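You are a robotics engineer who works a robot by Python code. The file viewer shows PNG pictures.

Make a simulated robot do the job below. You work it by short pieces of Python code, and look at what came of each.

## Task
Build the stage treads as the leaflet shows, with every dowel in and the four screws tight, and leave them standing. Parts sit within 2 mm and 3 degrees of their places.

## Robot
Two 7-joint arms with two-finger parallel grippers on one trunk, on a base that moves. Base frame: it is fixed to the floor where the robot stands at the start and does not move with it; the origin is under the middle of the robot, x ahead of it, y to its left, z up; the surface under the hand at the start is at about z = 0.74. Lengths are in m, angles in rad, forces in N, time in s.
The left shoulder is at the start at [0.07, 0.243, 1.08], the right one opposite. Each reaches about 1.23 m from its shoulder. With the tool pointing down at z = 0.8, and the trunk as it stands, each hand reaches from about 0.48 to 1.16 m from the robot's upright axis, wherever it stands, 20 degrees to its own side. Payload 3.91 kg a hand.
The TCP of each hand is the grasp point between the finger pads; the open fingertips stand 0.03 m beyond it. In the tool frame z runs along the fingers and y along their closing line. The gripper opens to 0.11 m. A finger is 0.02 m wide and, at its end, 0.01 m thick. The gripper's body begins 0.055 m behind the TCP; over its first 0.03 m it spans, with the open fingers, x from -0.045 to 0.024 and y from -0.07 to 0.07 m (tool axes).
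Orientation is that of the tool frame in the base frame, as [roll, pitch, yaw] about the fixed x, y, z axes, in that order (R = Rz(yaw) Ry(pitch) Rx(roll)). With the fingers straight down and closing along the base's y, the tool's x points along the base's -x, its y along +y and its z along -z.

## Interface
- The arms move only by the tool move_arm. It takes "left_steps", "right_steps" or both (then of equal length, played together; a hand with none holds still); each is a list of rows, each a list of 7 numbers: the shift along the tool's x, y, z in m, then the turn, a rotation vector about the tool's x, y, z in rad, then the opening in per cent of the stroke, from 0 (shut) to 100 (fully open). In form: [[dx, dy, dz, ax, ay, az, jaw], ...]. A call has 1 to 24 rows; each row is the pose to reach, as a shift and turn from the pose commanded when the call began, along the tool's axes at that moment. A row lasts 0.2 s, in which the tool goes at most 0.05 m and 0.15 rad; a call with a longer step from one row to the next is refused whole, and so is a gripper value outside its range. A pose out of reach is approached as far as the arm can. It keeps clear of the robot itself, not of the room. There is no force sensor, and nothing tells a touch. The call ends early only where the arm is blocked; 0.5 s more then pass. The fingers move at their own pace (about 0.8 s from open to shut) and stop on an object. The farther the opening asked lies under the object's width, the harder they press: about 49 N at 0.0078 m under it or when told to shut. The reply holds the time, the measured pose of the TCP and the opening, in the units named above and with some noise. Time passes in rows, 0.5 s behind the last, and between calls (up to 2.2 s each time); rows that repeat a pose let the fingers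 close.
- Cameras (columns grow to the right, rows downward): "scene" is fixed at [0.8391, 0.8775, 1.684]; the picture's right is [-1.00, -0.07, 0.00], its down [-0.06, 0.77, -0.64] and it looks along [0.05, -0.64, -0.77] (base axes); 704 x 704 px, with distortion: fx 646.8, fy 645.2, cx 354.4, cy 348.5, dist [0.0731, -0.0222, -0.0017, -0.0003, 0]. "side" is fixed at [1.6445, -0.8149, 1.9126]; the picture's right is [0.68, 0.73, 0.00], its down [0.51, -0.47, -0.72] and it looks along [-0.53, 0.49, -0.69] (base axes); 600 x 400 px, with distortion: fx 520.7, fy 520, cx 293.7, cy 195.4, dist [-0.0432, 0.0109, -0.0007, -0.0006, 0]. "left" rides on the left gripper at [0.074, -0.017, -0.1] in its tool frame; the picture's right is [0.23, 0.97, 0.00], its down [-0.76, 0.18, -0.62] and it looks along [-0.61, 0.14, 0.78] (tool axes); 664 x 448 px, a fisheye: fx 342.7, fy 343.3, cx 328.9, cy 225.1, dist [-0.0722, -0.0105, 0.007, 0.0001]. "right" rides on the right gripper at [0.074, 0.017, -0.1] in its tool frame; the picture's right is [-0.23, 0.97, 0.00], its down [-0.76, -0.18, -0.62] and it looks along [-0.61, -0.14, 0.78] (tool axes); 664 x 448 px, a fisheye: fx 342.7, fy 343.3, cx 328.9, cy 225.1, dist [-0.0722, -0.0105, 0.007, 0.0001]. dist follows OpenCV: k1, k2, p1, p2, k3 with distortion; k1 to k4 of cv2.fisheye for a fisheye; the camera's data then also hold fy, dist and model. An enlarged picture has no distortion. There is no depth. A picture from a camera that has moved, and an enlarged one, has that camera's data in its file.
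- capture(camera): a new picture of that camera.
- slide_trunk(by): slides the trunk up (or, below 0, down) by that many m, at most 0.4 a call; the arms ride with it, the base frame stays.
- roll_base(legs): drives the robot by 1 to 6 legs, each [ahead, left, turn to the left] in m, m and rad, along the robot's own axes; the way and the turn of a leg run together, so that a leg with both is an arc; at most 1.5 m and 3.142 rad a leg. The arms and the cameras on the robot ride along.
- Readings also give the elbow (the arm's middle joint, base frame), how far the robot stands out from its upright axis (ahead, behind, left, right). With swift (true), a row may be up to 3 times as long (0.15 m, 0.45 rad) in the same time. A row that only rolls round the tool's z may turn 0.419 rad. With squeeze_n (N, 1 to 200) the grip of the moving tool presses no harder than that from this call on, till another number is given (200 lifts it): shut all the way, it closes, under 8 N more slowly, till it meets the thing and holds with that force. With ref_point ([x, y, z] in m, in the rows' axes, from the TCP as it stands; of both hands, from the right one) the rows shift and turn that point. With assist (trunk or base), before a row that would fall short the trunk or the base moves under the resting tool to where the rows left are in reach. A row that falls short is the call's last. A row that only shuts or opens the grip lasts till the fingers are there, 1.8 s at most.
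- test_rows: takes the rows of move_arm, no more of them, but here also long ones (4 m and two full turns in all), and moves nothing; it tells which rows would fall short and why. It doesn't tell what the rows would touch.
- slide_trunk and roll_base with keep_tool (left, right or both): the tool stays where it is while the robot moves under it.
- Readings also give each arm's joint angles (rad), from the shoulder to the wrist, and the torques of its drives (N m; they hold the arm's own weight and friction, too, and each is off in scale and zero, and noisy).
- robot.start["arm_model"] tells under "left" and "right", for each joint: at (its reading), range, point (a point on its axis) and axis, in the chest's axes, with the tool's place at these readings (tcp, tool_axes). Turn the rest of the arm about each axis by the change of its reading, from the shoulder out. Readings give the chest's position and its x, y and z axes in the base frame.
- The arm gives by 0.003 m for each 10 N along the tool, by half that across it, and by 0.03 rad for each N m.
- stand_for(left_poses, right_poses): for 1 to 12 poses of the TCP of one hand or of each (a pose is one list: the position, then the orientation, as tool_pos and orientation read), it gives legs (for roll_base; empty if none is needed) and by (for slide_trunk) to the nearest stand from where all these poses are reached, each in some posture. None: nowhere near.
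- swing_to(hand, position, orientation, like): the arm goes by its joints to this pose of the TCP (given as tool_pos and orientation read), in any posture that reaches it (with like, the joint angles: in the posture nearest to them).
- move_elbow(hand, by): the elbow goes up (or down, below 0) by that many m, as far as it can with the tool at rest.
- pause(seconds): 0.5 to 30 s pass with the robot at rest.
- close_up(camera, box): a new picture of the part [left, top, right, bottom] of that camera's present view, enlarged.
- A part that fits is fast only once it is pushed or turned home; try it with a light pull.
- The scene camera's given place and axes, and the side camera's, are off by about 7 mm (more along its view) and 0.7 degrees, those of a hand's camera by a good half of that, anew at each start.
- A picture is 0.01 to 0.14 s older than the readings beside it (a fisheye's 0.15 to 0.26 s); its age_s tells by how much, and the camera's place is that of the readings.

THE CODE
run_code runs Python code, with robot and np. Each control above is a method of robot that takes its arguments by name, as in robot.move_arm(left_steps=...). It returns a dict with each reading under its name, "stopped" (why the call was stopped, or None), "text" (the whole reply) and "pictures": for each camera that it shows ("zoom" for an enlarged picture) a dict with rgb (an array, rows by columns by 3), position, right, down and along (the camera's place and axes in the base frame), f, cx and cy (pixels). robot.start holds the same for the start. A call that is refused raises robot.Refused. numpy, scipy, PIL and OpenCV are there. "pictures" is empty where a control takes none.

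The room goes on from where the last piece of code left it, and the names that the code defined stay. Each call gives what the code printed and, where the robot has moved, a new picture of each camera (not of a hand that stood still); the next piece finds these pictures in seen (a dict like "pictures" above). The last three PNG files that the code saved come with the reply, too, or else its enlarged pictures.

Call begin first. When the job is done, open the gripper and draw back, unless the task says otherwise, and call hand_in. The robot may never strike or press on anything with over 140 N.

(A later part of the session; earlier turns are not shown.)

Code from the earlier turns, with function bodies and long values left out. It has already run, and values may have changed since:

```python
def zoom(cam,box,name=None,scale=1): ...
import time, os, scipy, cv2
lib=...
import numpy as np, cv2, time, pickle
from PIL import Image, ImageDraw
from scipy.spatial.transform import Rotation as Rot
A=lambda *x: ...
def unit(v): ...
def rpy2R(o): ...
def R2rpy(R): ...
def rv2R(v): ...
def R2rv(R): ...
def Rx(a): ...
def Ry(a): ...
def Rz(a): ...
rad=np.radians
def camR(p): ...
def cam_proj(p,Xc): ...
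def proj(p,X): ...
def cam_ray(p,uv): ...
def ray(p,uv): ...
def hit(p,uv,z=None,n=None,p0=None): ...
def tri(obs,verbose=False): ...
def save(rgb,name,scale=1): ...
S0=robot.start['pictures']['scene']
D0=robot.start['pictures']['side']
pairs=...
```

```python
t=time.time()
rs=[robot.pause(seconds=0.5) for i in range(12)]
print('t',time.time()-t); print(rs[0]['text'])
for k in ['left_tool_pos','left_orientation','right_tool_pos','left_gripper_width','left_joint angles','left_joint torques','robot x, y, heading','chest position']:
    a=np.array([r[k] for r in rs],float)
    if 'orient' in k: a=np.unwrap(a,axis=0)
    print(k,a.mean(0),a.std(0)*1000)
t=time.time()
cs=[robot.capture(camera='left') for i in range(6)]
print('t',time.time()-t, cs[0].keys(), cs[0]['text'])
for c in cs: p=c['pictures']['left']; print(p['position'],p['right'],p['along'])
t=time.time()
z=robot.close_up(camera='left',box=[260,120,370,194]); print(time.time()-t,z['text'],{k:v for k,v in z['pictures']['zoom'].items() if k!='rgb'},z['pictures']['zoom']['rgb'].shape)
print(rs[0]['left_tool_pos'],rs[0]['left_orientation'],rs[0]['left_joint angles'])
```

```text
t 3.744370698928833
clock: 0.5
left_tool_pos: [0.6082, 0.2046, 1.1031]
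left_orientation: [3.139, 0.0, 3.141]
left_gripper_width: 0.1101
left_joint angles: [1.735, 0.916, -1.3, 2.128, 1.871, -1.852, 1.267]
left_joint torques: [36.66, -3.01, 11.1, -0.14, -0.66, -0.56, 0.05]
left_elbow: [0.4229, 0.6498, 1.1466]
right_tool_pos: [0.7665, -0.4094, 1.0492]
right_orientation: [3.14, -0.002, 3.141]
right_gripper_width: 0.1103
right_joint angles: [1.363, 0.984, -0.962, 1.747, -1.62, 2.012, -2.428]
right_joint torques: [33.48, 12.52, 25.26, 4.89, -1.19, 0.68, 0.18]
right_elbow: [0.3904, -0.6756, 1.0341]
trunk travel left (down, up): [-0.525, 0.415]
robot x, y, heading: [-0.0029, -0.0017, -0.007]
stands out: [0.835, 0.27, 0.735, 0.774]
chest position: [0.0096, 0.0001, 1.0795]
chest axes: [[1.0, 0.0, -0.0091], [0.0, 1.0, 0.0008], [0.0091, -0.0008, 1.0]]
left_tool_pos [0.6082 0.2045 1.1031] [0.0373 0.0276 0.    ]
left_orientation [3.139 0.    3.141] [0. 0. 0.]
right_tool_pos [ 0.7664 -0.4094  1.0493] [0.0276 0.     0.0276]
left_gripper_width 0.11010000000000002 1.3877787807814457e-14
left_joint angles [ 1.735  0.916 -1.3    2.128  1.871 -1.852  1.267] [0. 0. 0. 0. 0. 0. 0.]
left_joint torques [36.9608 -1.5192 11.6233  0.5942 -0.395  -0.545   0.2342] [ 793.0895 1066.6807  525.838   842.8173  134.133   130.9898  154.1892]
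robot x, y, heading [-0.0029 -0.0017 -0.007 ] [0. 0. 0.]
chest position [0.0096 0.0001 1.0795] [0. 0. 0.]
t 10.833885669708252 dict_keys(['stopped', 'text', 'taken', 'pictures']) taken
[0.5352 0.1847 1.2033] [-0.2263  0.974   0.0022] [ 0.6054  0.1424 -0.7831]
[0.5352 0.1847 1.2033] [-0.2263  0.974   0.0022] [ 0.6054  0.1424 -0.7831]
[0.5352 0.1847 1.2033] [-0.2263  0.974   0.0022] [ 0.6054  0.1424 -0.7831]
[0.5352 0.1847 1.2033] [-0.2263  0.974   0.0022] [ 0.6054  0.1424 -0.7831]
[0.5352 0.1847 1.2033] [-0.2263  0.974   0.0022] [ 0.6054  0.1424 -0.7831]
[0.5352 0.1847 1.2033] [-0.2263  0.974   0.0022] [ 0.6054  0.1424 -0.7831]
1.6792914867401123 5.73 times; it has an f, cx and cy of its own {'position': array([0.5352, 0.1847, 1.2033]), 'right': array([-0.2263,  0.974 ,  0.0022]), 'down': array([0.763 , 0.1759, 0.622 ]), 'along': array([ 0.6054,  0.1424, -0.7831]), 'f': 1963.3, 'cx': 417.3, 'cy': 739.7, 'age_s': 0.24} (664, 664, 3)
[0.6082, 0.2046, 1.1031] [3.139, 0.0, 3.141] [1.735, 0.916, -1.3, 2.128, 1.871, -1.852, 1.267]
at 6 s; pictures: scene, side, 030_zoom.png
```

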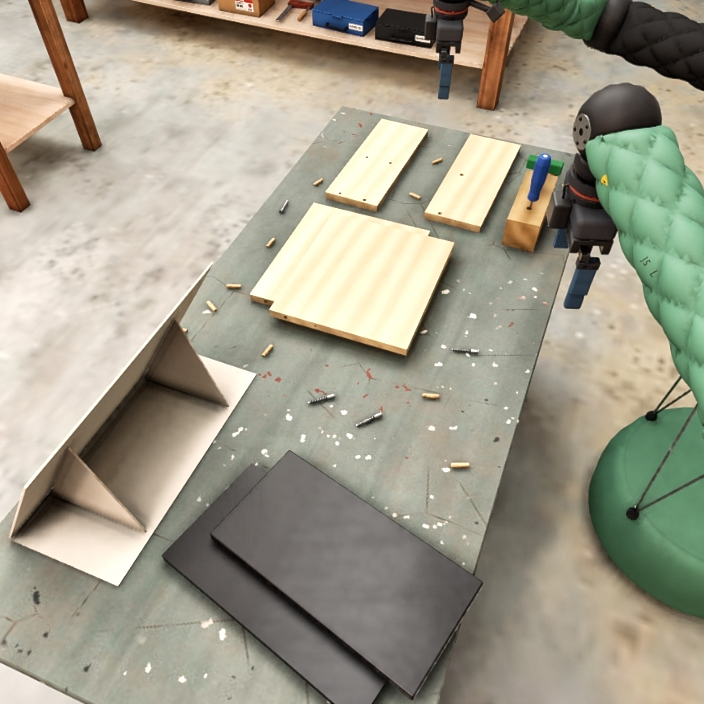

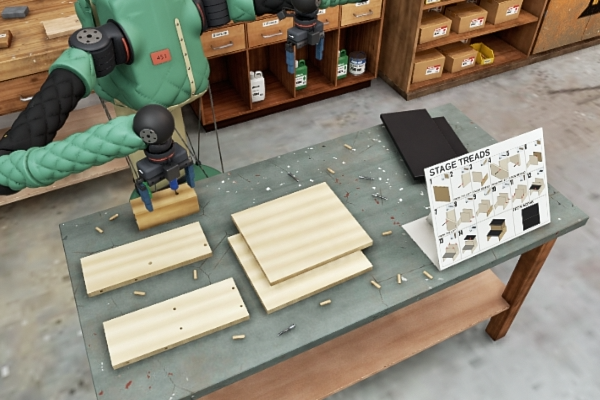

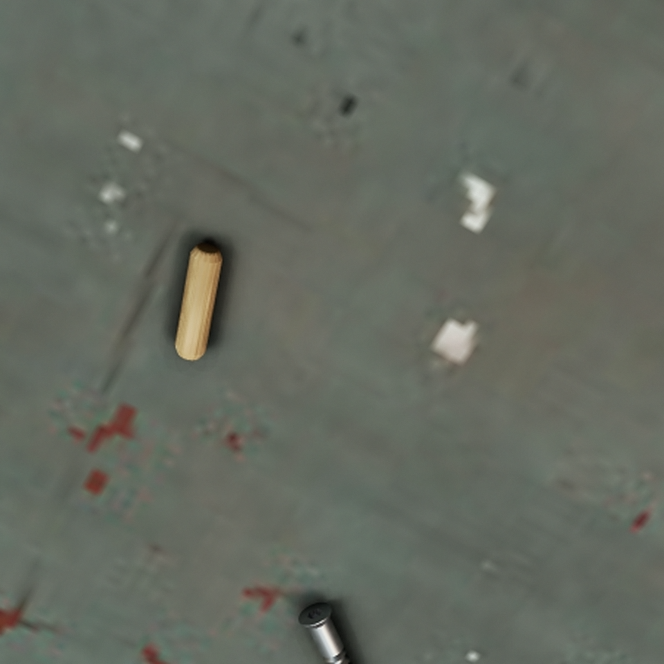

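```python
lib = r'''
# world frame W = table aligned (u,v,z).  W = Rz(+TH) * base
TH=rad(16.8); WB=Rz(TH)
if 'ST' not in globals(): ST={}; CMD={}; HE={'left':np.zeros(6),'right':np.zeros(6)}; FX={'scene':np.zeros(6),'side':np.zeros(6)}; LAST={}
def upd(r):
    for k,v in r.items():
        if k not in('pictures',): ST[k]=v
    for c,p in r.get('pictures',{}).items(): LAST[c]=p
    return r
def pose(h,r=None):
    r=r or ST; return WB@A(r[h+'_tool_pos']), WB@rpy2R(r[h+'_orientation'])
def P(h): return pose(h)[0]
def RR(h): return pose(h)[1]
def width(h): return ST[h+'_gripper_width']
def Q(h): return A(ST[h+'_joint angles'])
def base():
    x,y,a=ST['robot x, y, heading']; p=WB@A(x,y,0); return A(p[0],p[1],a+TH)
def sync(h):
    p,R=pose(h); CMD[h]=[p,R,CMD[h][2] if h in CMD else 100.]
def wcam(p,cam):
    """camera dict in W with calibration applied (offset in camera axes)"""
    q=dict(p); R=WB@camR(p); pos=WB@A(p['position']); q['raw']=(pos,R); q['cam']=cam
    return recal(q)
def recal(q,e=None):
    q=dict(q); pos,R=q['raw']
    if e is None: e=HE[q['cam']] if q['cam'] in HE else FX[q['cam']]
    q['position']=pos+R@e[:3]; R2=R@rv2R(e[3:]); q['right'],q['down'],q['along']=R2.T; return q
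def cap(cam):
    p=robot.capture(camera=cam)['pictures'][cam]; q=wcam(p,cam); LAST[cam]=p
    if cam in HE: q['tool']=pose(cam)
    return q
def zoom(cam,box,name=None,scale=1):
    p=robot.close_up(camera=cam,box=[int(round(b)) for b in box])['pictures']['zoom']; q=wcam(p,cam)
    if cam in HE: q['tool']=pose(cam)
    if name: save(p['rgb'],name,scale)
    return q
SIZE={'scene':(704,704),'side':(600,400),'left':(664,448),'right':(664,448)}
CT={}
for _h in('left','right'):
    _p=robot.start['pictures'][_h]; _R=rpy2R(robot.start[_h+'_orientation'])
    CT[_h]=(_R.T@(A(_p['position'])-A(robot.start[_h+'_tool_pos'])),_R.T@camR(_p))
def camnow(cam,tool=None):
    p={k:v for k,v in robot.start['pictures'][cam].items() if k!='rgb'}
    q=wcam(p,cam)
    if cam in HE:
        t,R=tool or pose(cam); q['raw']=(t+R@CT[cam][0],R@CT[cam][1]); q=recal(q)
    return q
def look(cam,X,z=6,name=None,scale=1):
    uv=proj(camnow(cam),A(X)); W,H=SIZE[cam]; w=W/z; h=(H/z if cam=='side' else w)
    h=min(h,H); x0=np.clip(uv[0]-w/2,0,W-w); y0=np.clip(uv[1]-h/2,0,H-h)
    return zoom(cam,[x0,y0,x0+w,y0+h],name,scale)
def toolR(z,y=None,x=None):
    z=unit(z)
    if y is not None: y=A(y); y=unit(y-z*(y@z)); x=np.cross(y,z)
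    else: x=A(x); x=unit(x-z*(x@z)); y=np.cross(z,x)
    return np.stack([x,y,z],1)
def down(yaw=0,tilt=0):
    """fingers down, closing along v (yaw 0), camera on the robot side; tilt>0: fingers point away from the camera side"""
    return Rz(rad(yaw))@Ry(-rad(tilt))@np.diag([-1.,1,-1])
def interp(p0,R0,p1,R1,v=0.04,w=0.12,n=None):
    dv=R2rv(R0.T@R1); n=n or max(1,int(np.ceil(max(np.linalg.norm(p1-p0)/v,np.linalg.norm(dv)/w)-1e-9)))
    return [(p0+(p1-p0)*i/n,R0@rv2R(dv*i/n)) for i in range(1,n+1)]
def rows_of(h,path):
    p0,R0,j0=CMD[h]; out=[]
    for s in path:
        j=s[2] if len(s)>2 and s[2] is not None else j0; j0=j
        out.append([float(x) for x in [*(R0.T@(s[0]-p0)),*R2rv(R0.T@s[1]),j]])
    return out
class Stop(Exception): pass
def play(paths,ok=False,**kw):
    n=max(len(p) for p in paths.values())
    paths={h:list(p)+[p[-1]]*(n-len(p)) for h,p in paths.items()}
    i=0
    while i<n:
        k=min(24,n-i)
        for h,p in paths.items():
            for m in range(k):
                if np.linalg.norm(R2rv(CMD[h][1].T@p[i+m][1]))>2.9: k=max(m,1); break
        args={h+'_steps':rows_of(h,p[i:i+k]) for h,p in paths.items()}
        r=upd(robot.move_arm(**args,**kw))
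        for h,p in paths.items(): CMD[h]=[p[i+k-1][0].copy(),p[i+k-1][1].copy(),args[h+'_steps'][-1][6]]
        if r['stopped']:
            for h in paths: sync(h)
            print('STOPPED',r['stopped'])
            if not ok: raise Stop(r['stopped'])
            return r
        i+=k
    return r
def path_to(h,pts,v=0.04,w=0.12):
    p0,R0,_=CMD[h]; path=[]
    for s in pts:
        p1=p0 if s[0] is None else A(s[0]); R1=R0 if len(s)<2 or s[1] is None else s[1]; j=s[2] if len(s)>2 else None
        path+=[(a,b,j) for a,b in interp(p0,R0,p1,R1,v,w)]; p0,R0=p1,R1
    return path
def go(h,p=None,R=None,jaw=None,v=0.04,w=0.12,**kw): return play({h:path_to(h,[(p,R,jaw)],v,w)},**kw)
def via(h,pts,v=0.04,w=0.12,**kw): return play({h:path_to(h,pts,v,w)},**kw)
def rel(h,d,v=0.04,**kw): return go(h,CMD[h][0]+A(d),v=v,**kw)
def jaw(h,mm,**kw): return play({h:[(CMD[h][0],CMD[h][1],float(np.clip(mm/1.1,0,100)))]},**kw)
def err(h):
    p,R=pose(h); return (p-CMD[h][0])*1000, R2rv(R@CMD[h][1].T)*1000
def settle(h,p,R,n=2,tol=0.00015):
    for i in range(n):
        pm,Rm=pose(h); dp=A(p)-pm; dR=R@Rm.T
        if np.linalg.norm(dp)<tol and np.linalg.norm(R2rv(dR))<0.002: break
        go(h,CMD[h][0]+dp,dR@CMD[h][1])
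def wait(s=0.5): return upd(robot.pause(seconds=s))
def info(h):
    p,R=pose(h); e=err(h)
    print(h,'p',p,'z',R[:,2].round(3),'x',R[:,0].round(3),'w %.1f'%(width(h)*1000),'err',e[0].round(1),e[1].round(0),'q',Q(h).round(2),'elb',(WB@A(ST[h+'_elbow'])).round(2))
def trunk(by,**kw):
    r=upd(robot.slide_trunk(by=by,**kw)); sync('left'); sync('right')
    if r['stopped']: print('STOPPED',r['stopped'])
    return r
def drive(u,v,hd=0,**kw):
    """straight translation plus turn as separate legs; hd in degrees (W)"""
    b=base(); da=(rad(hd)-b[2]+np.pi)%(2*np.pi)-np.pi; legs=[]; a=b[2]
    if abs(da)>0.01: legs.append([0,0,float(da)]); a+=da
    d=Rz(-a)@A(u-b[0],v-b[1],0)
    if np.linalg.norm(d)>0.005: legs.append([float(d[0]),float(d[1]),0])
    r=upd(robot.roll_base(legs=legs,**kw)); sync('left'); sync('right')
    if r['stopped']: print('STOPPED',r['stopped'])
    print('base',base()); return r
def swing(h,p,R,like=None):
    kw={} if like is None else {'like':[float(x) for x in like]}
    r=upd(robot.swing_to(hand=h,position=[float(x) for x in WB.T@A(p)],orientation=[float(x) for x in R2rpy(WB.T@R)],**kw))
    if r['stopped']: print('STOPPED',r['stopped']); sync(h)
    else: CMD[h]=[A(p),R,CMD[h][2]]
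    return r
def test(h,pts):
    r=robot.test_rows(**{h+'_steps':rows_of(h,[(A(s[0]),s[1]) for s in pts])}); return r['text']
# own kinematics
AM=robot.start['arm_model']
def chest(): return WB@A(ST['chest position']), WB@A(ST['chest axes']).T
def fk(h,q,ch=None):
    m=AM[h]; cp,cR=ch or chest(); R=cR.copy(); t=cp.copy(); pts=[]; axs=[]
    for i in range(7):
        a=unit(m['axis'][i]); pt=A(m['point'][i]); pts.append(R@pt+t); axs.append(R@a)
        Ri=rv2R(a*(q[i]-m['at'][i])); t=R@(pt-Ri@pt)+t; R=R@Ri
    return R@A(m['tcp'])+t, R@A(m['tool_axes']).T, np.array(pts), np.array(axs)
def jac(h,q,ch=None):
    p,R,pts,axs=fk(h,q,ch); return np.vstack([np.cross(axs,p-pts).T,axs.T])
def ik(h,p,R,q0,ch=None,wq=0.01,margin=0.05):
    lo,hi=A(AM[h]['range']).T; q=np.clip(A(q0),lo+margin,hi-margin); q0=A(q0)
    for it in range(80):
        pp,RR_,pts,axs=fk(h,q,ch); e=np.r_[A(p)-pp,0.3*R2rv(R@RR_.T)]
        if np.linalg.norm(e)<1e-4: break
        J=np.vstack([np.cross(axs,pp-pts).T,0.3*axs.T]); free=np.ones(7)
        for _ in range(3):
            Jf=J*free; dq=Jf.T@np.linalg.solve(Jf@Jf.T+1e-4*np.eye(6),e)
            bad=((q+dq>hi-margin)&(q>hi-margin-1e-6))|((q+dq<lo+margin)&(q<lo+margin+1e-6))
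            if not bad.any(): break
            free[bad]=0
        s=np.abs(dq).max()
        q=np.clip(q+dq*min(1,0.4/max(s,1e-9)),lo+margin,hi-margin)
    return q,np.linalg.norm(e)
def mosaic(ims,name='m.png',cols=2,size=None):
    ims=[i['rgb'] if isinstance(i,dict) else np.asarray(i) for i in ims]
    if size: ims=[cv2.resize(i,(size,int(i.shape[0]*size/i.shape[1])),interpolation=cv2.INTER_AREA if size<i.shape[1] else cv2.INTER_CUBIC) for i in ims]
    H=max(i.shape[0] for i in ims); W=max(i.shape[1] for i in ims); rows=(len(ims)+cols-1)//cols
    M=np.zeros((rows*H,cols*W,3),np.uint8)
    for k,i in enumerate(ims): M[k//cols*H:k//cols*H+i.shape[0],k%cols*W:k%cols*W+i.shape[1]]=i
    save(M,name)
def rectify(q,o,ex,ey,w,h,res):
    """image of plane patch: origin o (top-left), ex to right, ey downward"""
    xs,ys=np.meshgrid(np.arange(int(round(w/res)))*res,np.arange(int(round(h/res)))*res)
    X=A(o)+xs.reshape(-1,1)*A(ex)+ys.reshape(-1,1)*A(ey); uv=proj(q,X)
    uv[((X-q['position'])@q['along'])<0.01]=-10
    uv=uv.reshape(xs.shape+(2,)).astype(np.float32)
    return cv2.remap(q['rgb'],uv[...,0],uv[...,1],cv2.INTER_CUBIC)
'''
open('lib1.py','w').write(lib); exec(lib)
upd(robot.pause(seconds=0.5)); sync('left'); sync('right')
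for h in('left','right'):
    p,R,pts,axs=fk(h,Q(h)); print(p-P(h),R2rv(R@RR(h).T), CT[h][0])
t=time.time()
trunk(0.12); drive(-0.02,0.15,0)
print(time.time()-t); t=time.time()
go('left',[0.62,0.42,0.97],down(0,0)); print(time.time()-t)
info('left'); info('right'); print(ST['text'])
```

```text
[-0.0108 -0.0012  0.0046] [ 0.0013 -0.0059 -0.0003] [ 0.0732 -0.0195 -0.1002]
[-0.0094  0.0003  0.0091] [ 0.0032 -0.0093  0.0024] [ 0.0732  0.0171 -0.1014]
base [-0.0173  0.1548  0.0002]
3.0771472454071045
1.5183584690093994
left p [0.6211 0.4194 0.9715] z [-0.002  0.002 -1.   ] x [-1.     0.     0.002] w 110.1 err [ 1.1 -0.6  1.5] [ 2.  2. -0.] q [ 1.46  1.05 -1.51  2.15  1.5  -1.57  1.1 ] elb [0.35 0.85 1.17]
right p [ 0.7495 -0.2543  1.1711] z [-0.001 -0.001 -1.   ] x [-1.    -0.002  0.001] w 110.3 err [ 0.5 -2.3  0.1] [-1.  1.  0.] q [ 1.36  0.99 -0.96  1.75 -1.62  2.01 -2.43] elb [ 0.37 -0.52  1.16]
clock: 14.1
left_tool_pos: [0.7158, 0.222, 0.9715]
left_orientation: [3.14, -0.002, 2.848]
left_gripper_width: 0.1101
left_joint angles: [1.463, 1.049, -1.511, 2.15, 1.499, -1.569, 1.1]
left_joint torques: [34.71, 4.67, 12.91, 5.98, -0.41, -0.68, 0.27]
left_elbow: [0.5815, 0.7097, 1.1691]
right_tool_pos: [0.644, -0.4601, 1.1711]
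right_orientation: [-3.141, -0.001, 2.85]
right_gripper_width: 0.1103
right_joint angles: [1.36, 0.986, -0.96, 1.751, -1.62, 2.012, -2.426]
right_joint torques: [33.43, 12.65, 24.01, 4.58, -0.79, 0.55, 0.16]
right_elbow: [0.2047, -0.607, 1.1571]
left joints allow a turn about the tool's z of: [4.014, -1.92]
trunk travel left (down, up): [-0.645, 0.295]
robot x, y, heading: [0.0281, 0.1528, -0.293]
stands out: [0.834, 0.27, 0.774, 0.774]
chest position: [0.0368, 0.1498, 1.1996]
chest axes: [[0.9573, -0.2888, -0.0089], [0.2888, 0.9574, 0.0003], [0.0084, -0.0029, 1.0]]
at 14 s; pictures: scene, right, left, side
```

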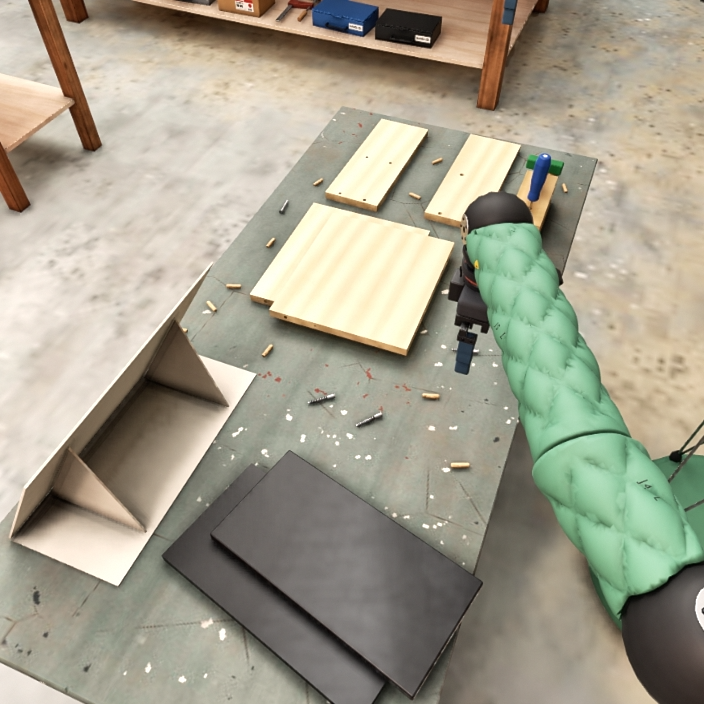

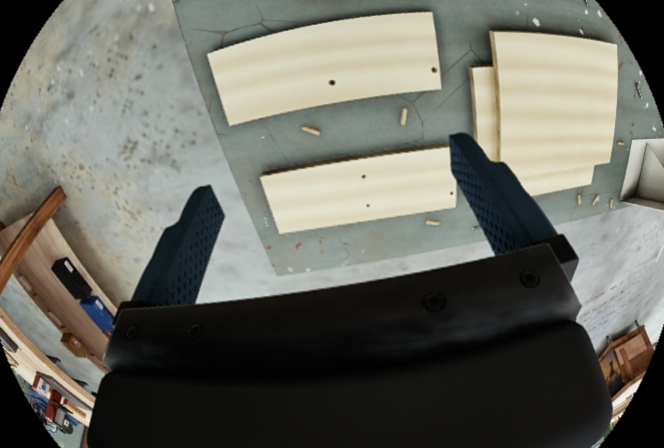

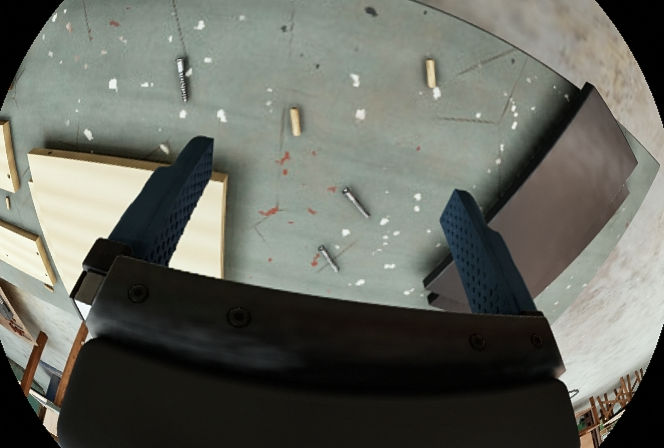

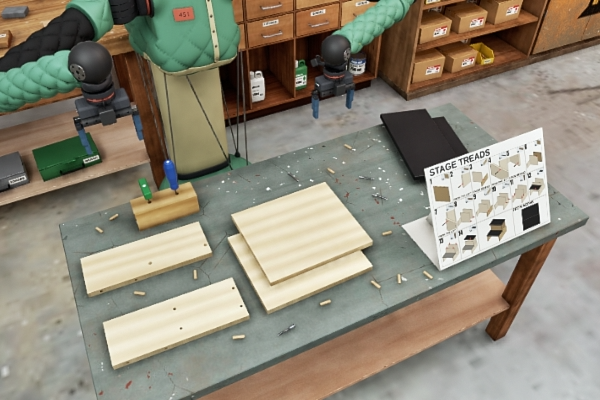

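```python
def tool_for_view(h,X,R,d,uv=(328,130)):
    dr=CT[h][1]@cam_ray(robot.start['pictures'][h],uv)[0]
    return A(X)-R@(CT[h][0]+dr*d)
CAL={'left':[],'right':[]}
T0=A(0.66,0.40,0.735)
views=[(0,0,0.33),(0,-25,0.27),(0,20,0.30),(-45,0,0.25),(-85,-15,0.30),(-120,5,0.28),(-45,-30,0.36),(40,0,0.26),(60,-20,0.33),(0,0,0.22)]
for yaw,tilt,d in views:
    R=down(yaw,tilt); p=tool_for_view('left',T0,R,d)
    print(yaw,tilt,p, ik('left',p,R,Q('left'))[0].round(2))
for yaw,tilt,d in views:
    R=down(yaw,tilt); p=tool_for_view('left',T0,R,d)
    go('left',p,R); wait(0.5); info('left')
    CAL['left'].append(zoom('left',[215,15,440,240]))
mosaic(CAL['left'],cols=5,size=300)
```

```text
0 0 [0.6099 0.3921 0.9397] [ 1.42  1.   -1.54  2.15  1.45 -1.53  1.15]
0 -25 [0.698  0.3971 0.882 ] [ 1.39  0.81 -1.59  1.71  1.77 -1.71  0.91]
0 20 [0.5629 0.3946 0.888 ] [ 1.32  1.09 -1.62  2.36  0.96 -1.38  1.34]
-45 0 [0.6448 0.4134 0.8658] [ 1.36  0.99 -1.61  2.04  1.37 -1.44  0.28]
-85 -15 [0.6553 0.3913 0.916 ] [ 1.48  0.86 -1.66  2.02  1.37 -1.7  -0.32]
-120 5 [0.6793 0.441  0.8902] [ 1.4   1.01 -1.59  1.94  1.5  -1.42 -1.16]
-45 -30 [0.6972 0.348  0.967 ] [ 1.56  0.66 -1.68  1.75  1.7  -1.96  0.32]
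40 0 [0.643 0.383 0.875] [ 1.34  0.94 -1.56  2.05  1.37 -1.47  1.81]
60 -20 [0.6783 0.4159 0.9445] [ 1.37  1.01 -1.46  1.9   1.78 -1.43  1.9 ]
0 0 [0.651  0.4012 0.8381] [ 1.32  0.95 -1.6   2.01  1.33 -1.42  1.07]
left p [0.6116 0.3915 0.9417] z [-0.002  0.002 -1.   ] x [-1.     0.     0.002] w 110.1 err [ 1.7 -0.6  2. ] [ 2.  2. -0.] q [ 1.42  1.01 -1.53  2.17  1.45 -1.54  1.16] elb [0.37 0.83 1.16]
left p [0.6971 0.3968 0.8819] z [-0.422 -0.    -0.906] x [-0.906  0.001  0.422] w 110.1 err [-0.9 -0.3 -0.1] [-1. -0. -1.] q [ 1.37  0.83 -1.56  1.74  1.75 -1.72  0.93] elb [0.44 0.77 1.13]
left p [0.5614 0.3941 0.888 ] z [ 0.342 -0.001 -0.94 ] x [-0.94   0.001 -0.342] w 110.1 err [-1.5 -0.5 -0. ] [-1.  0. -2.] q [ 1.32  1.1  -1.61  2.38  0.95 -1.38  1.35] elb [0.32 0.86 1.13]
left p [0.6458 0.4128 0.8665] z [ 0.  0. -1.] x [-0.708  0.706  0.   ] w 110.1 err [ 1.  -0.7  0.7] [ 0. -0.  1.] q [ 1.4   1.   -1.65  2.06  1.37 -1.41  0.3 ] elb [0.37 0.83 1.14]
left p [0.6549 0.3909 0.9147] z [-0.023  0.257 -0.966] x [-0.085  0.962  0.258] w 110.1 err [-0.4 -0.5 -1.3] [-1.  1.  1.] q [ 1.53  0.87 -1.73  2.04  1.38 -1.66 -0.29] elb [0.43 0.78 1.19]
left p [0.6796 0.4402 0.8915] z [-0.04  -0.076 -0.996] x [ 0.496  0.864 -0.086] w 110.1 err [ 0.3 -0.8  1.3] [-1. -4.  2.] q [ 1.47  1.02 -1.67  1.97  1.52 -1.37 -1.14] elb [0.37 0.84 1.17]
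left p [0.6973 0.3481 0.9677] z [-0.347  0.357 -0.867] x [-0.611  0.615  0.498] w 110.1 err [0.1 0.1 0.7] [ 2. -5. -6.] q [ 1.76  0.64 -1.94  1.78  1.82 -1.78  0.31] elb [0.5  0.69 1.27]
left p [0.6414 0.3827 0.8743] z [ 0.006  0.    -1.   ] x [-0.765 -0.644 -0.005] w 110.1 err [-1.6 -0.3 -0.7] [ 0. -6.  2.] q [ 1.69  0.91 -1.99  2.07  1.46 -1.25  1.87] elb [0.41 0.8  1.23]
left p [0.678  0.4186 0.9437] z [-0.165 -0.297 -0.94 ] x [-0.47  -0.815  0.34 ] w 110.1 err [-0.3  2.8 -0.8] [-1. -6.  3.] q [ 1.67  1.01 -1.85  1.92  1.89 -1.24  1.87] elb [0.37 0.84 1.23]
left p [0.6499 0.4019 0.8388] z [ 0.003  0.006 -1.   ] x [-1.     0.001 -0.003] w 110.1 err [-1.1  0.7  0.7] [ 6. -3. -1.] q [ 1.62  0.93 -1.98  2.03  1.42 -1.23  1.13] elb [0.4  0.81 1.21]
at 39 s; pictures: scene, left, side, m.png
```

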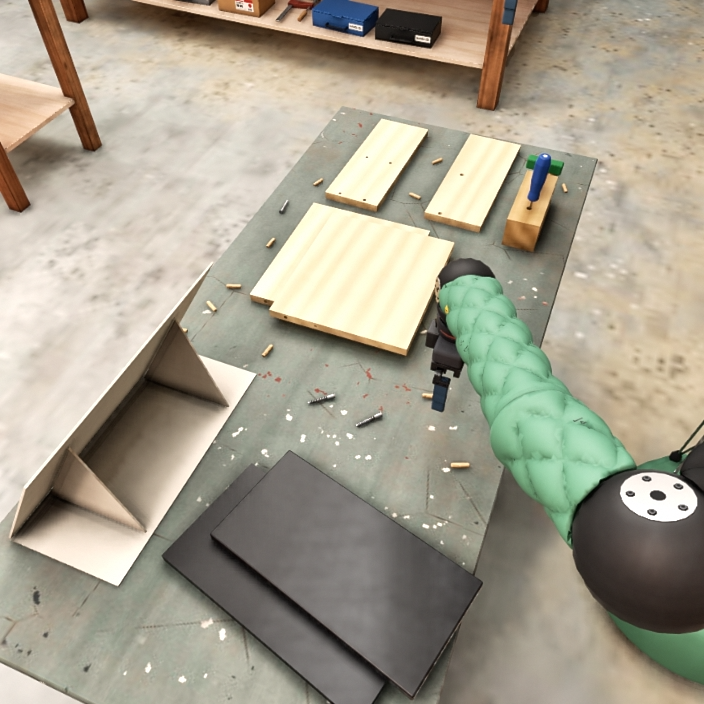

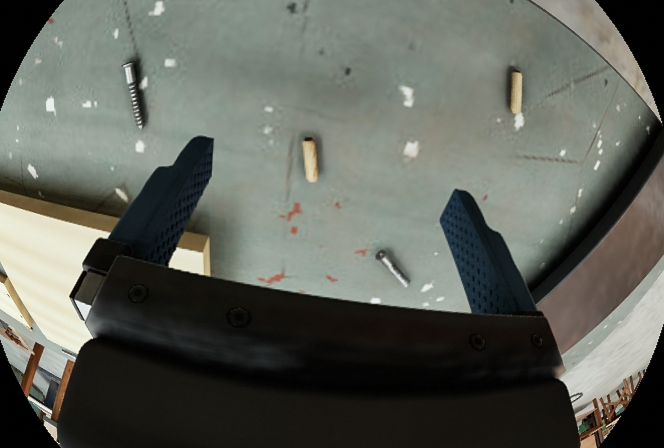

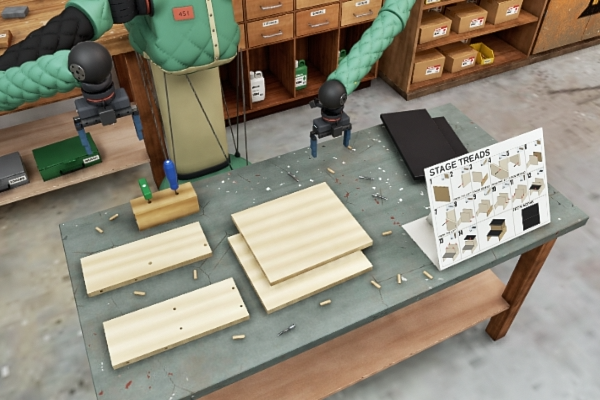

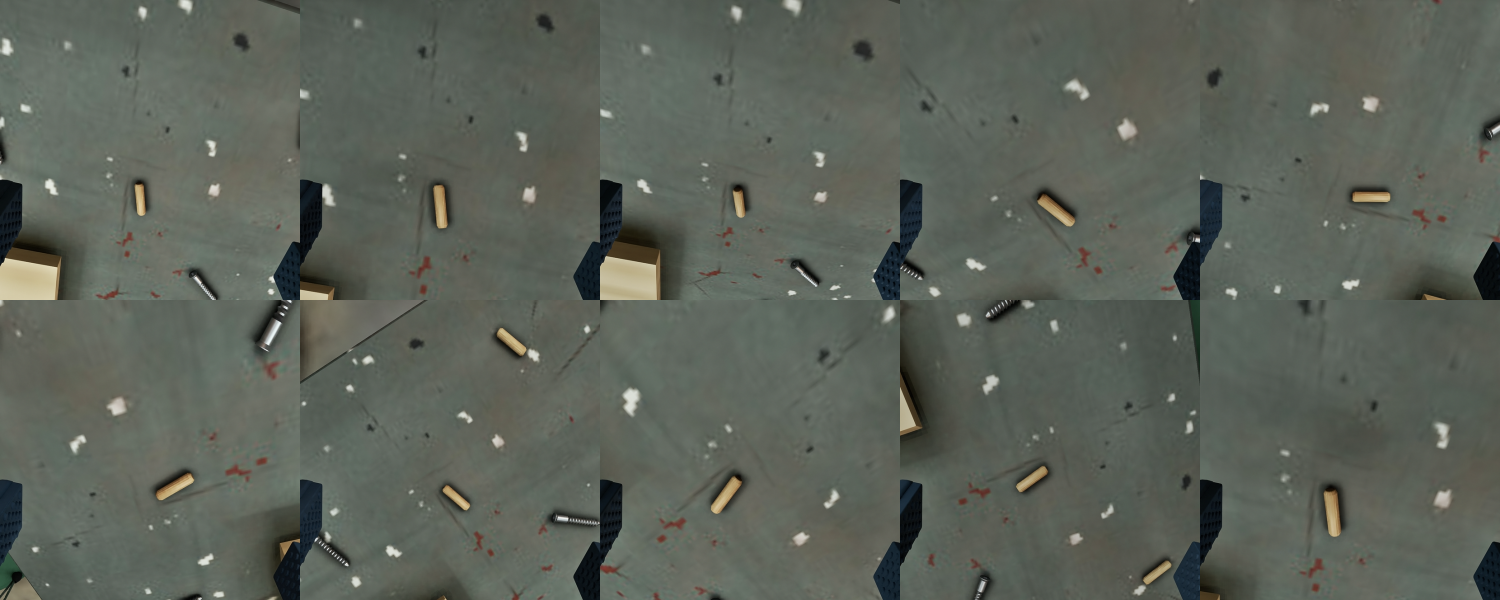

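```python
go('left',[0.62,0.45,1.05],down(0,0)); go('left',[0.50,0.90,1.10],down(20,0))
FXV={'scene':[],'side':[]}
for X in [(0.66,0.40),(0.80,0.48),(0.62,0.2)]:
    FXV['scene'].append(look('scene',[*X,0.735],4)); FXV['side'].append(look('side',[*X,0.735],5))
go('right',[0.62,0.30,1.05],down(20,0))
views=[(0,0,0.33),(0,-25,0.27),(0,20,0.30),(45,0,0.25),(85,-15,0.30),(120,5,0.28),(45,-25,0.36),(-30,0,0.26),(160,-10,0.33),(60,20,0.24)]
for yaw,tilt,d in views:
    R=down(yaw,tilt); p=tool_for_view('right',T0,R,d)
    if yaw==160: go('right',p,down(60,0))
    go('right',p,R); wait(0.5); info('right')
    CAL['right'].append(zoom('right',[225,15,450,240]))
mosaic(CAL['right'],cols=5,size=300)
```

```text
right p [0.6081 0.4099 0.9395] z [-0.004 -0.005 -1.   ] x [-1.    -0.005  0.004] w 110.3 err [-1.4 -1.9  1.3] [-5.  4.  5.] q [ 1.4   0.08 -1.52  1.71 -1.74  1.63 -1.53] elb [ 0.59 -0.1   1.11]
right p [0.6986 0.4062 0.8804] z [-0.425  0.    -0.905] x [-0.905 -0.002  0.425] w 110.3 err [ 1.5 -0.3 -0.4] [1. 3. 2.] q [ 1.3   0.02 -1.46  1.27 -1.45  1.72 -1.87] elb [ 0.58 -0.06  1.06]
right p [0.5607 0.4094 0.8878] z [ 0.34   0.001 -0.94 ] x [-0.94   0.003 -0.34 ] w 110.3 err [-2.4  0.3  1.3] [ 2.  2. -2.] q [ 1.41  0.06 -1.68  1.89 -2.1   1.6  -1.29] elb [ 0.59 -0.09  1.11]
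right p [0.6389 0.3893 0.8644] z [-0.003 -0.    -1.   ] x [-0.709 -0.705  0.002] w 110.3 err [-3.3  0.4  0. ] [-0.  3. -3.] q [ 1.43  0.11 -1.68  1.65 -1.73  1.46 -2.37] elb [ 0.59 -0.11  1.12]
right p [0.6495 0.4043 0.9072] z [-0.037 -0.221 -0.975] x [-0.184 -0.957  0.224] w 110.3 err [-2.1 -4.  -7.5] [  35.  -10. -101.] q [ 1.52  0.   -1.71  1.53 -1.6   1.65 -2.99] elb [ 0.59 -0.06  1.17]
right p [0.6495 0.4041 0.9072] z [-0.037 -0.221 -0.975] x [-0.184 -0.957  0.224] w 110.3 err [-26.7  47.   18.5] [-315.  -59. -707.] q [ 1.52  0.   -1.71  1.53 -1.6   1.65 -2.99] elb [ 0.59 -0.06  1.17]
right p [0.711  0.4891 0.9635] z [-0.466 -0.309 -0.829] x [-0.88   0.071  0.469] w 110.3 err [31.7 49.5 -6.9] [-320.  -62. -701.] q [ 1.6  -0.29 -1.78  0.89 -1.09  1.9  -1.96] elb [0.56 0.1  1.2 ]
right p [0.6605 0.4634 0.8713] z [-0.046 -0.308 -0.95 ] x [-0.335  0.901 -0.275] w 110.3 err [18.6 46.4 -2.3] [-316.  -67. -706.] q [ 1.73 -0.23 -2.04  1.32 -1.27  1.44 -0.46] elb [0.57 0.07 1.26]
right p [0.6647 0.4431 0.9518] z [-0.032 -0.406 -0.913] x [-0.229 -0.886  0.402] w 110.3 err [-4.8 59.1  7.9] [ -197.  -187. -1446.] q [ 1.52 -0.13 -1.64  1.35 -1.62  1.91 -2.99] elb [0.58 0.02 1.17]
right p [0.6295 0.4558 0.8449] z [ 0.319 -0.366 -0.874] x [-0.859  0.278 -0.43 ] w 110.3 err [  1.3 103.1   2.7] [ -201.  -188. -1449.] q [ 1.52 -0.18 -1.88  1.49 -1.88  1.69 -1.06] elb [0.58 0.04 1.17]
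at 78 s; pictures: scene, right, left, side, m.png
```

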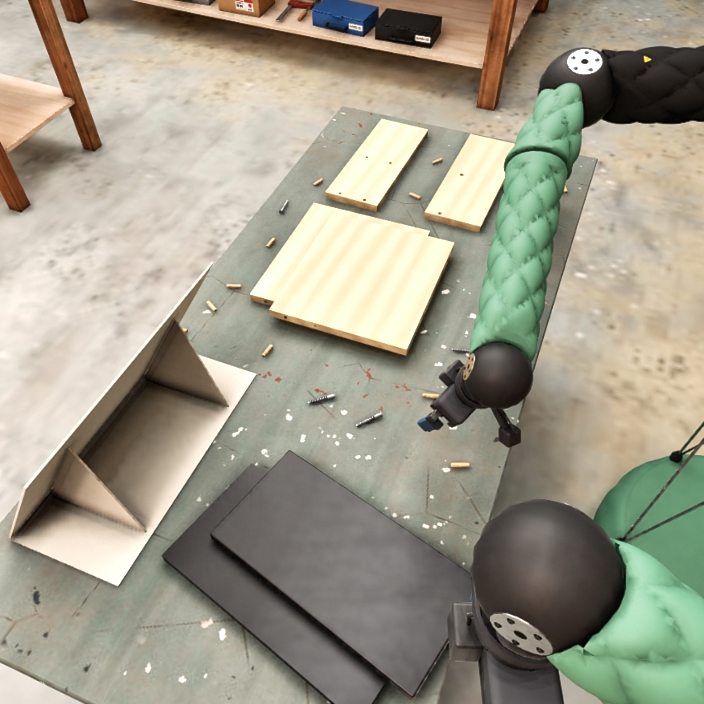

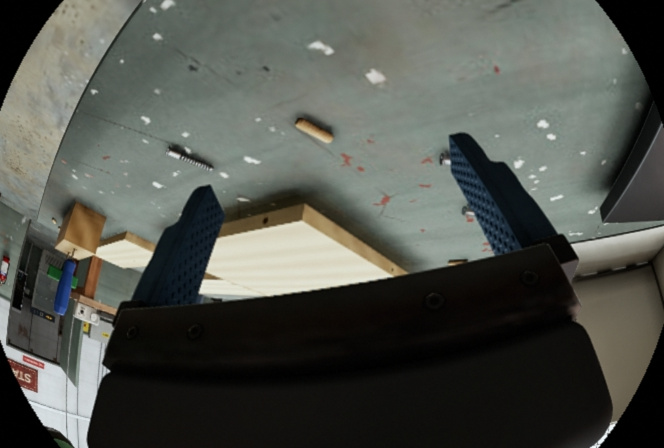

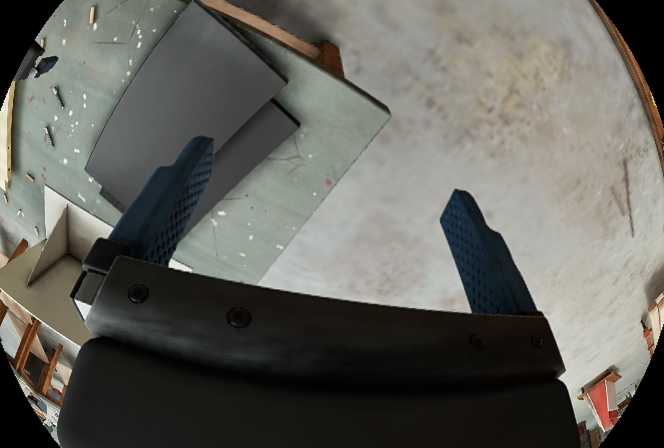

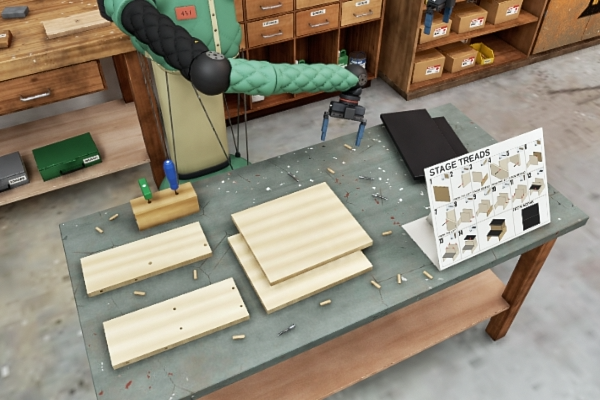

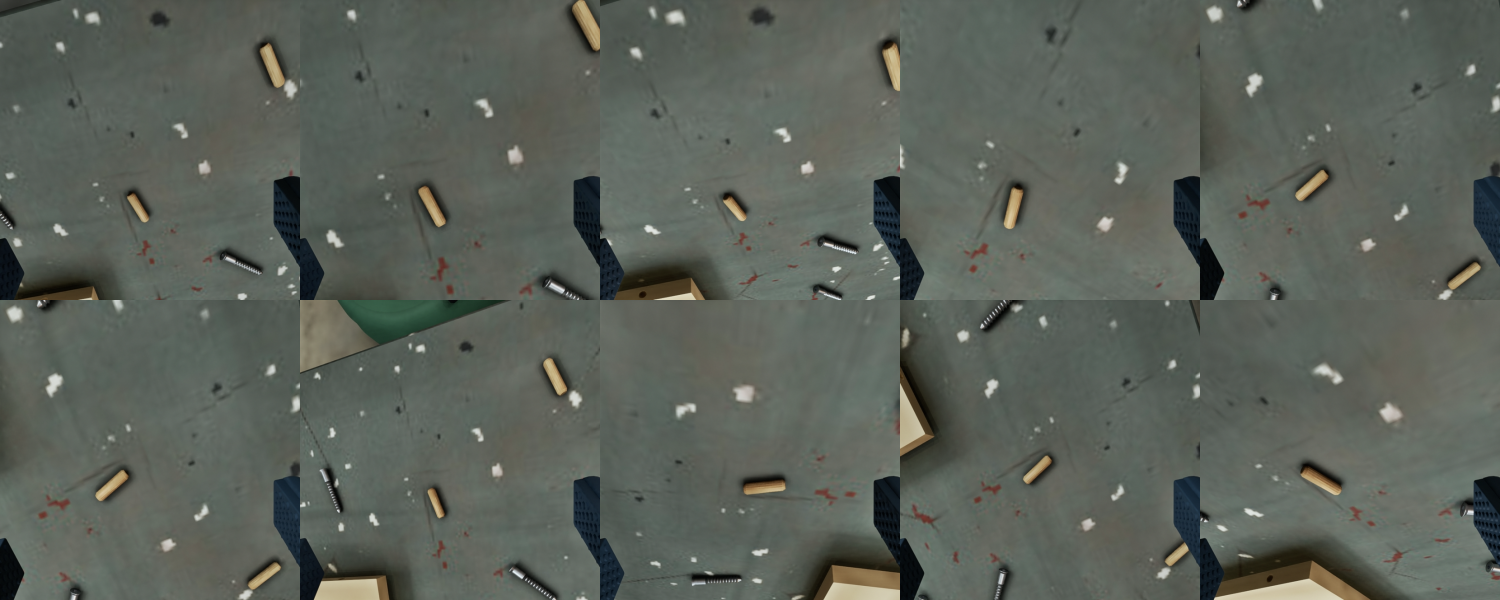

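```python
sync('right'); p,R=pose('right')
t=time.time()
r=robot.test_rows(right_steps=[[0,0,0,0,0,-1.0,100],[0,0,0,0,0,-2.5,100]]); print({k:v for k,v in r.items()}); 
r=robot.test_rows(right_steps=[[0,0,-0.05,0,0,0,100]]); print({k:v for k,v in r.items()}); print(time.time()-t)
print([k for k in ST])
```

```text
{'stopped': None, 'text': 'right hand would fall short: row 2 (row 2: joint 7 at its end (1 is at the shoulder); short by 0.001 m and 0.524 rad; another posture of the arm reaches the last pose; with assist the robot looks for a place from which the rows are in reach)', 'right hand would fall short': 'row 2 (row 2: joint 7 at its end (1 is at the shoulder); short by 0.001 m and 0.524 rad; another posture of the arm reaches the last pose; with assist the robot looks for a place from which the rows are in reach)', 'pictures': {}}
{'stopped': None, 'text': 'every row is in reach', 'every row is in reach': '', 'pictures': {}}
0.5994007587432861
['stopped', 'text', 'clock', 'left_tool_pos', 'left_orientation', 'left_gripper_width', 'left_joint angles', 'left_joint torques', 'left_elbow', 'right_tool_pos', 'right_orientation', 'right_gripper_width', 'right_joint angles', 'right_joint torques', 'right_elbow', 'trunk travel left (down, up)', 'robot x, y, heading', 'stands out', 'chest position', 'chest axes', "left joints allow a turn about the tool's z of", "right joints allow a turn about the tool's z of", 'right hand out of reach, approached as far as the arm can']
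at 78 s; pictures: scene, side
```

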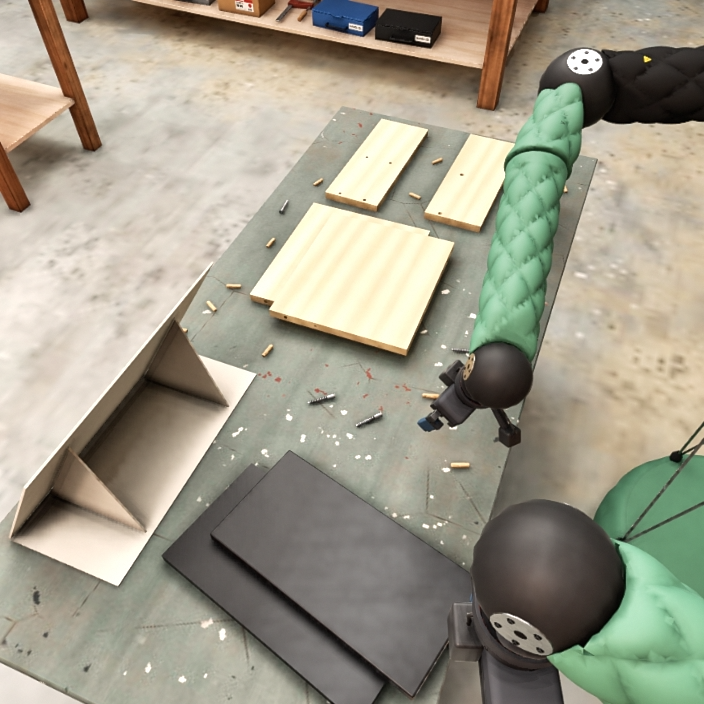

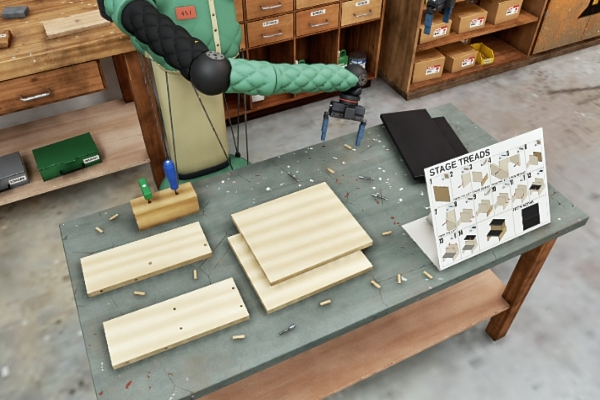

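```python
lib = r'''
KNOWN=('stopped','text','clock','pictures','trunk travel left (down, up)','robot x, y, heading','stands out','chest position','chest axes')
def odd(r): return {k:v for k,v in r.items() if k not in KNOWN and not k.startswith(('left_','right_')) and 'joints allow' not in k}
def play(paths,ok=False,check=True,**kw):
    n=max(len(p) for p in paths.values())
    paths={h:list(p)+[p[-1]]*(n-len(p)) for h,p in paths.items()}
    i=0
    while i<n:
        k=min(24,n-i)
        for h,p in paths.items():
            for m in range(k):
                if np.linalg.norm(R2rv(CMD[h][1].T@p[i+m][1]))>2.9: k=max(m,1); break
        args={h+'_steps':rows_of(h,p[i:i+k]) for h,p in paths.items()}
        big=max(max(np.abs(A(a)[:,:3]).max()/0.01,np.abs(A(a)[:,3:6]).max()/0.05) for a in args.values())>1
        if check and big:
            t=robot.test_rows(**args)['text']
            if 'fall short' in t: raise Stop('precheck: '+t)
        r=upd(robot.move_arm(**args,**kw))
        for h,p in paths.items(): CMD[h]=[p[i+k-1][0].copy(),p[i+k-1][1].copy(),args[h+'_steps'][-1][6]]
        o=odd(r)
        if o: print('NOTE',o)
        if r['stopped'] or any('reach' in x or 'short' in x for x in o):
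            for h in paths: sync(h)
            print('STOPPED',r['stopped'])
            if not ok: raise Stop(str(r['stopped'])+str(o))
            return r
        i+=k
    return r
'''
open('lib1.py','a').write(lib); exec(lib)
for yaw,tilt,d in [(-70,10,0.27),(-110,-10,0.30),(-150,0,0.26)]:
    R=down(yaw,tilt); p=tool_for_view('right',T0,R,d)
    go('right',p,R); wait(0.5); info('right')
    CAL['right'].append(zoom('right',[225,15,450,240]))
go('right',[0.62,0.0,1.08],down(-30,0))
ZT=0.735
def rect_top(q,c,s,res,z): return rectify(q,[c[0]+s/2,c[1]+s/2,z],[0,-1,0],[-1,0,0],s,s,res)
mosaic([rect_top(q,(0.66,0.40),0.24,0.0008,ZT) for q in [CAL['left'][0],CAL['left'][4],CAL['left'][8],CAL['right'][0],CAL['right'][-1],CAL['right'][5],FXV['scene'][0],FXV['side'][0]]],cols=4)
```

```text
right p [0.6487 0.4532 0.8752] z [ 0.061 -0.164 -0.985] x [-0.344  0.922 -0.175] w 110.3 err [ 0.8  1.  -0.5] [-2.  0.  8.] q [ 1.43 -0.06 -1.66  1.48 -1.77  1.63 -0.37] elb [ 0.58 -0.02  1.13]
right p [0.6714 0.4027 0.9158] z [ 0.057  0.164 -0.985] x [0.335 0.926 0.173] w 110.3 err [-0.  -1.8  1.1] [0. 3. 2.] q [ 1.35  0.14 -1.5   1.66 -1.83  1.45  0.27] elb [ 0.58 -0.13  1.09]
right p [0.6848 0.4065 0.8759] z [-0.     0.003 -1.   ] x [0.866 0.5   0.001] w 110.3 err [ 1.  -0.8  2.3] [ 3.  0. -0.] q [ 1.31  0.07 -1.51  1.53 -1.84  1.59  0.92] elb [ 0.58 -0.09  1.07]
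at 90 s; pictures: scene, right, side, m.png
```

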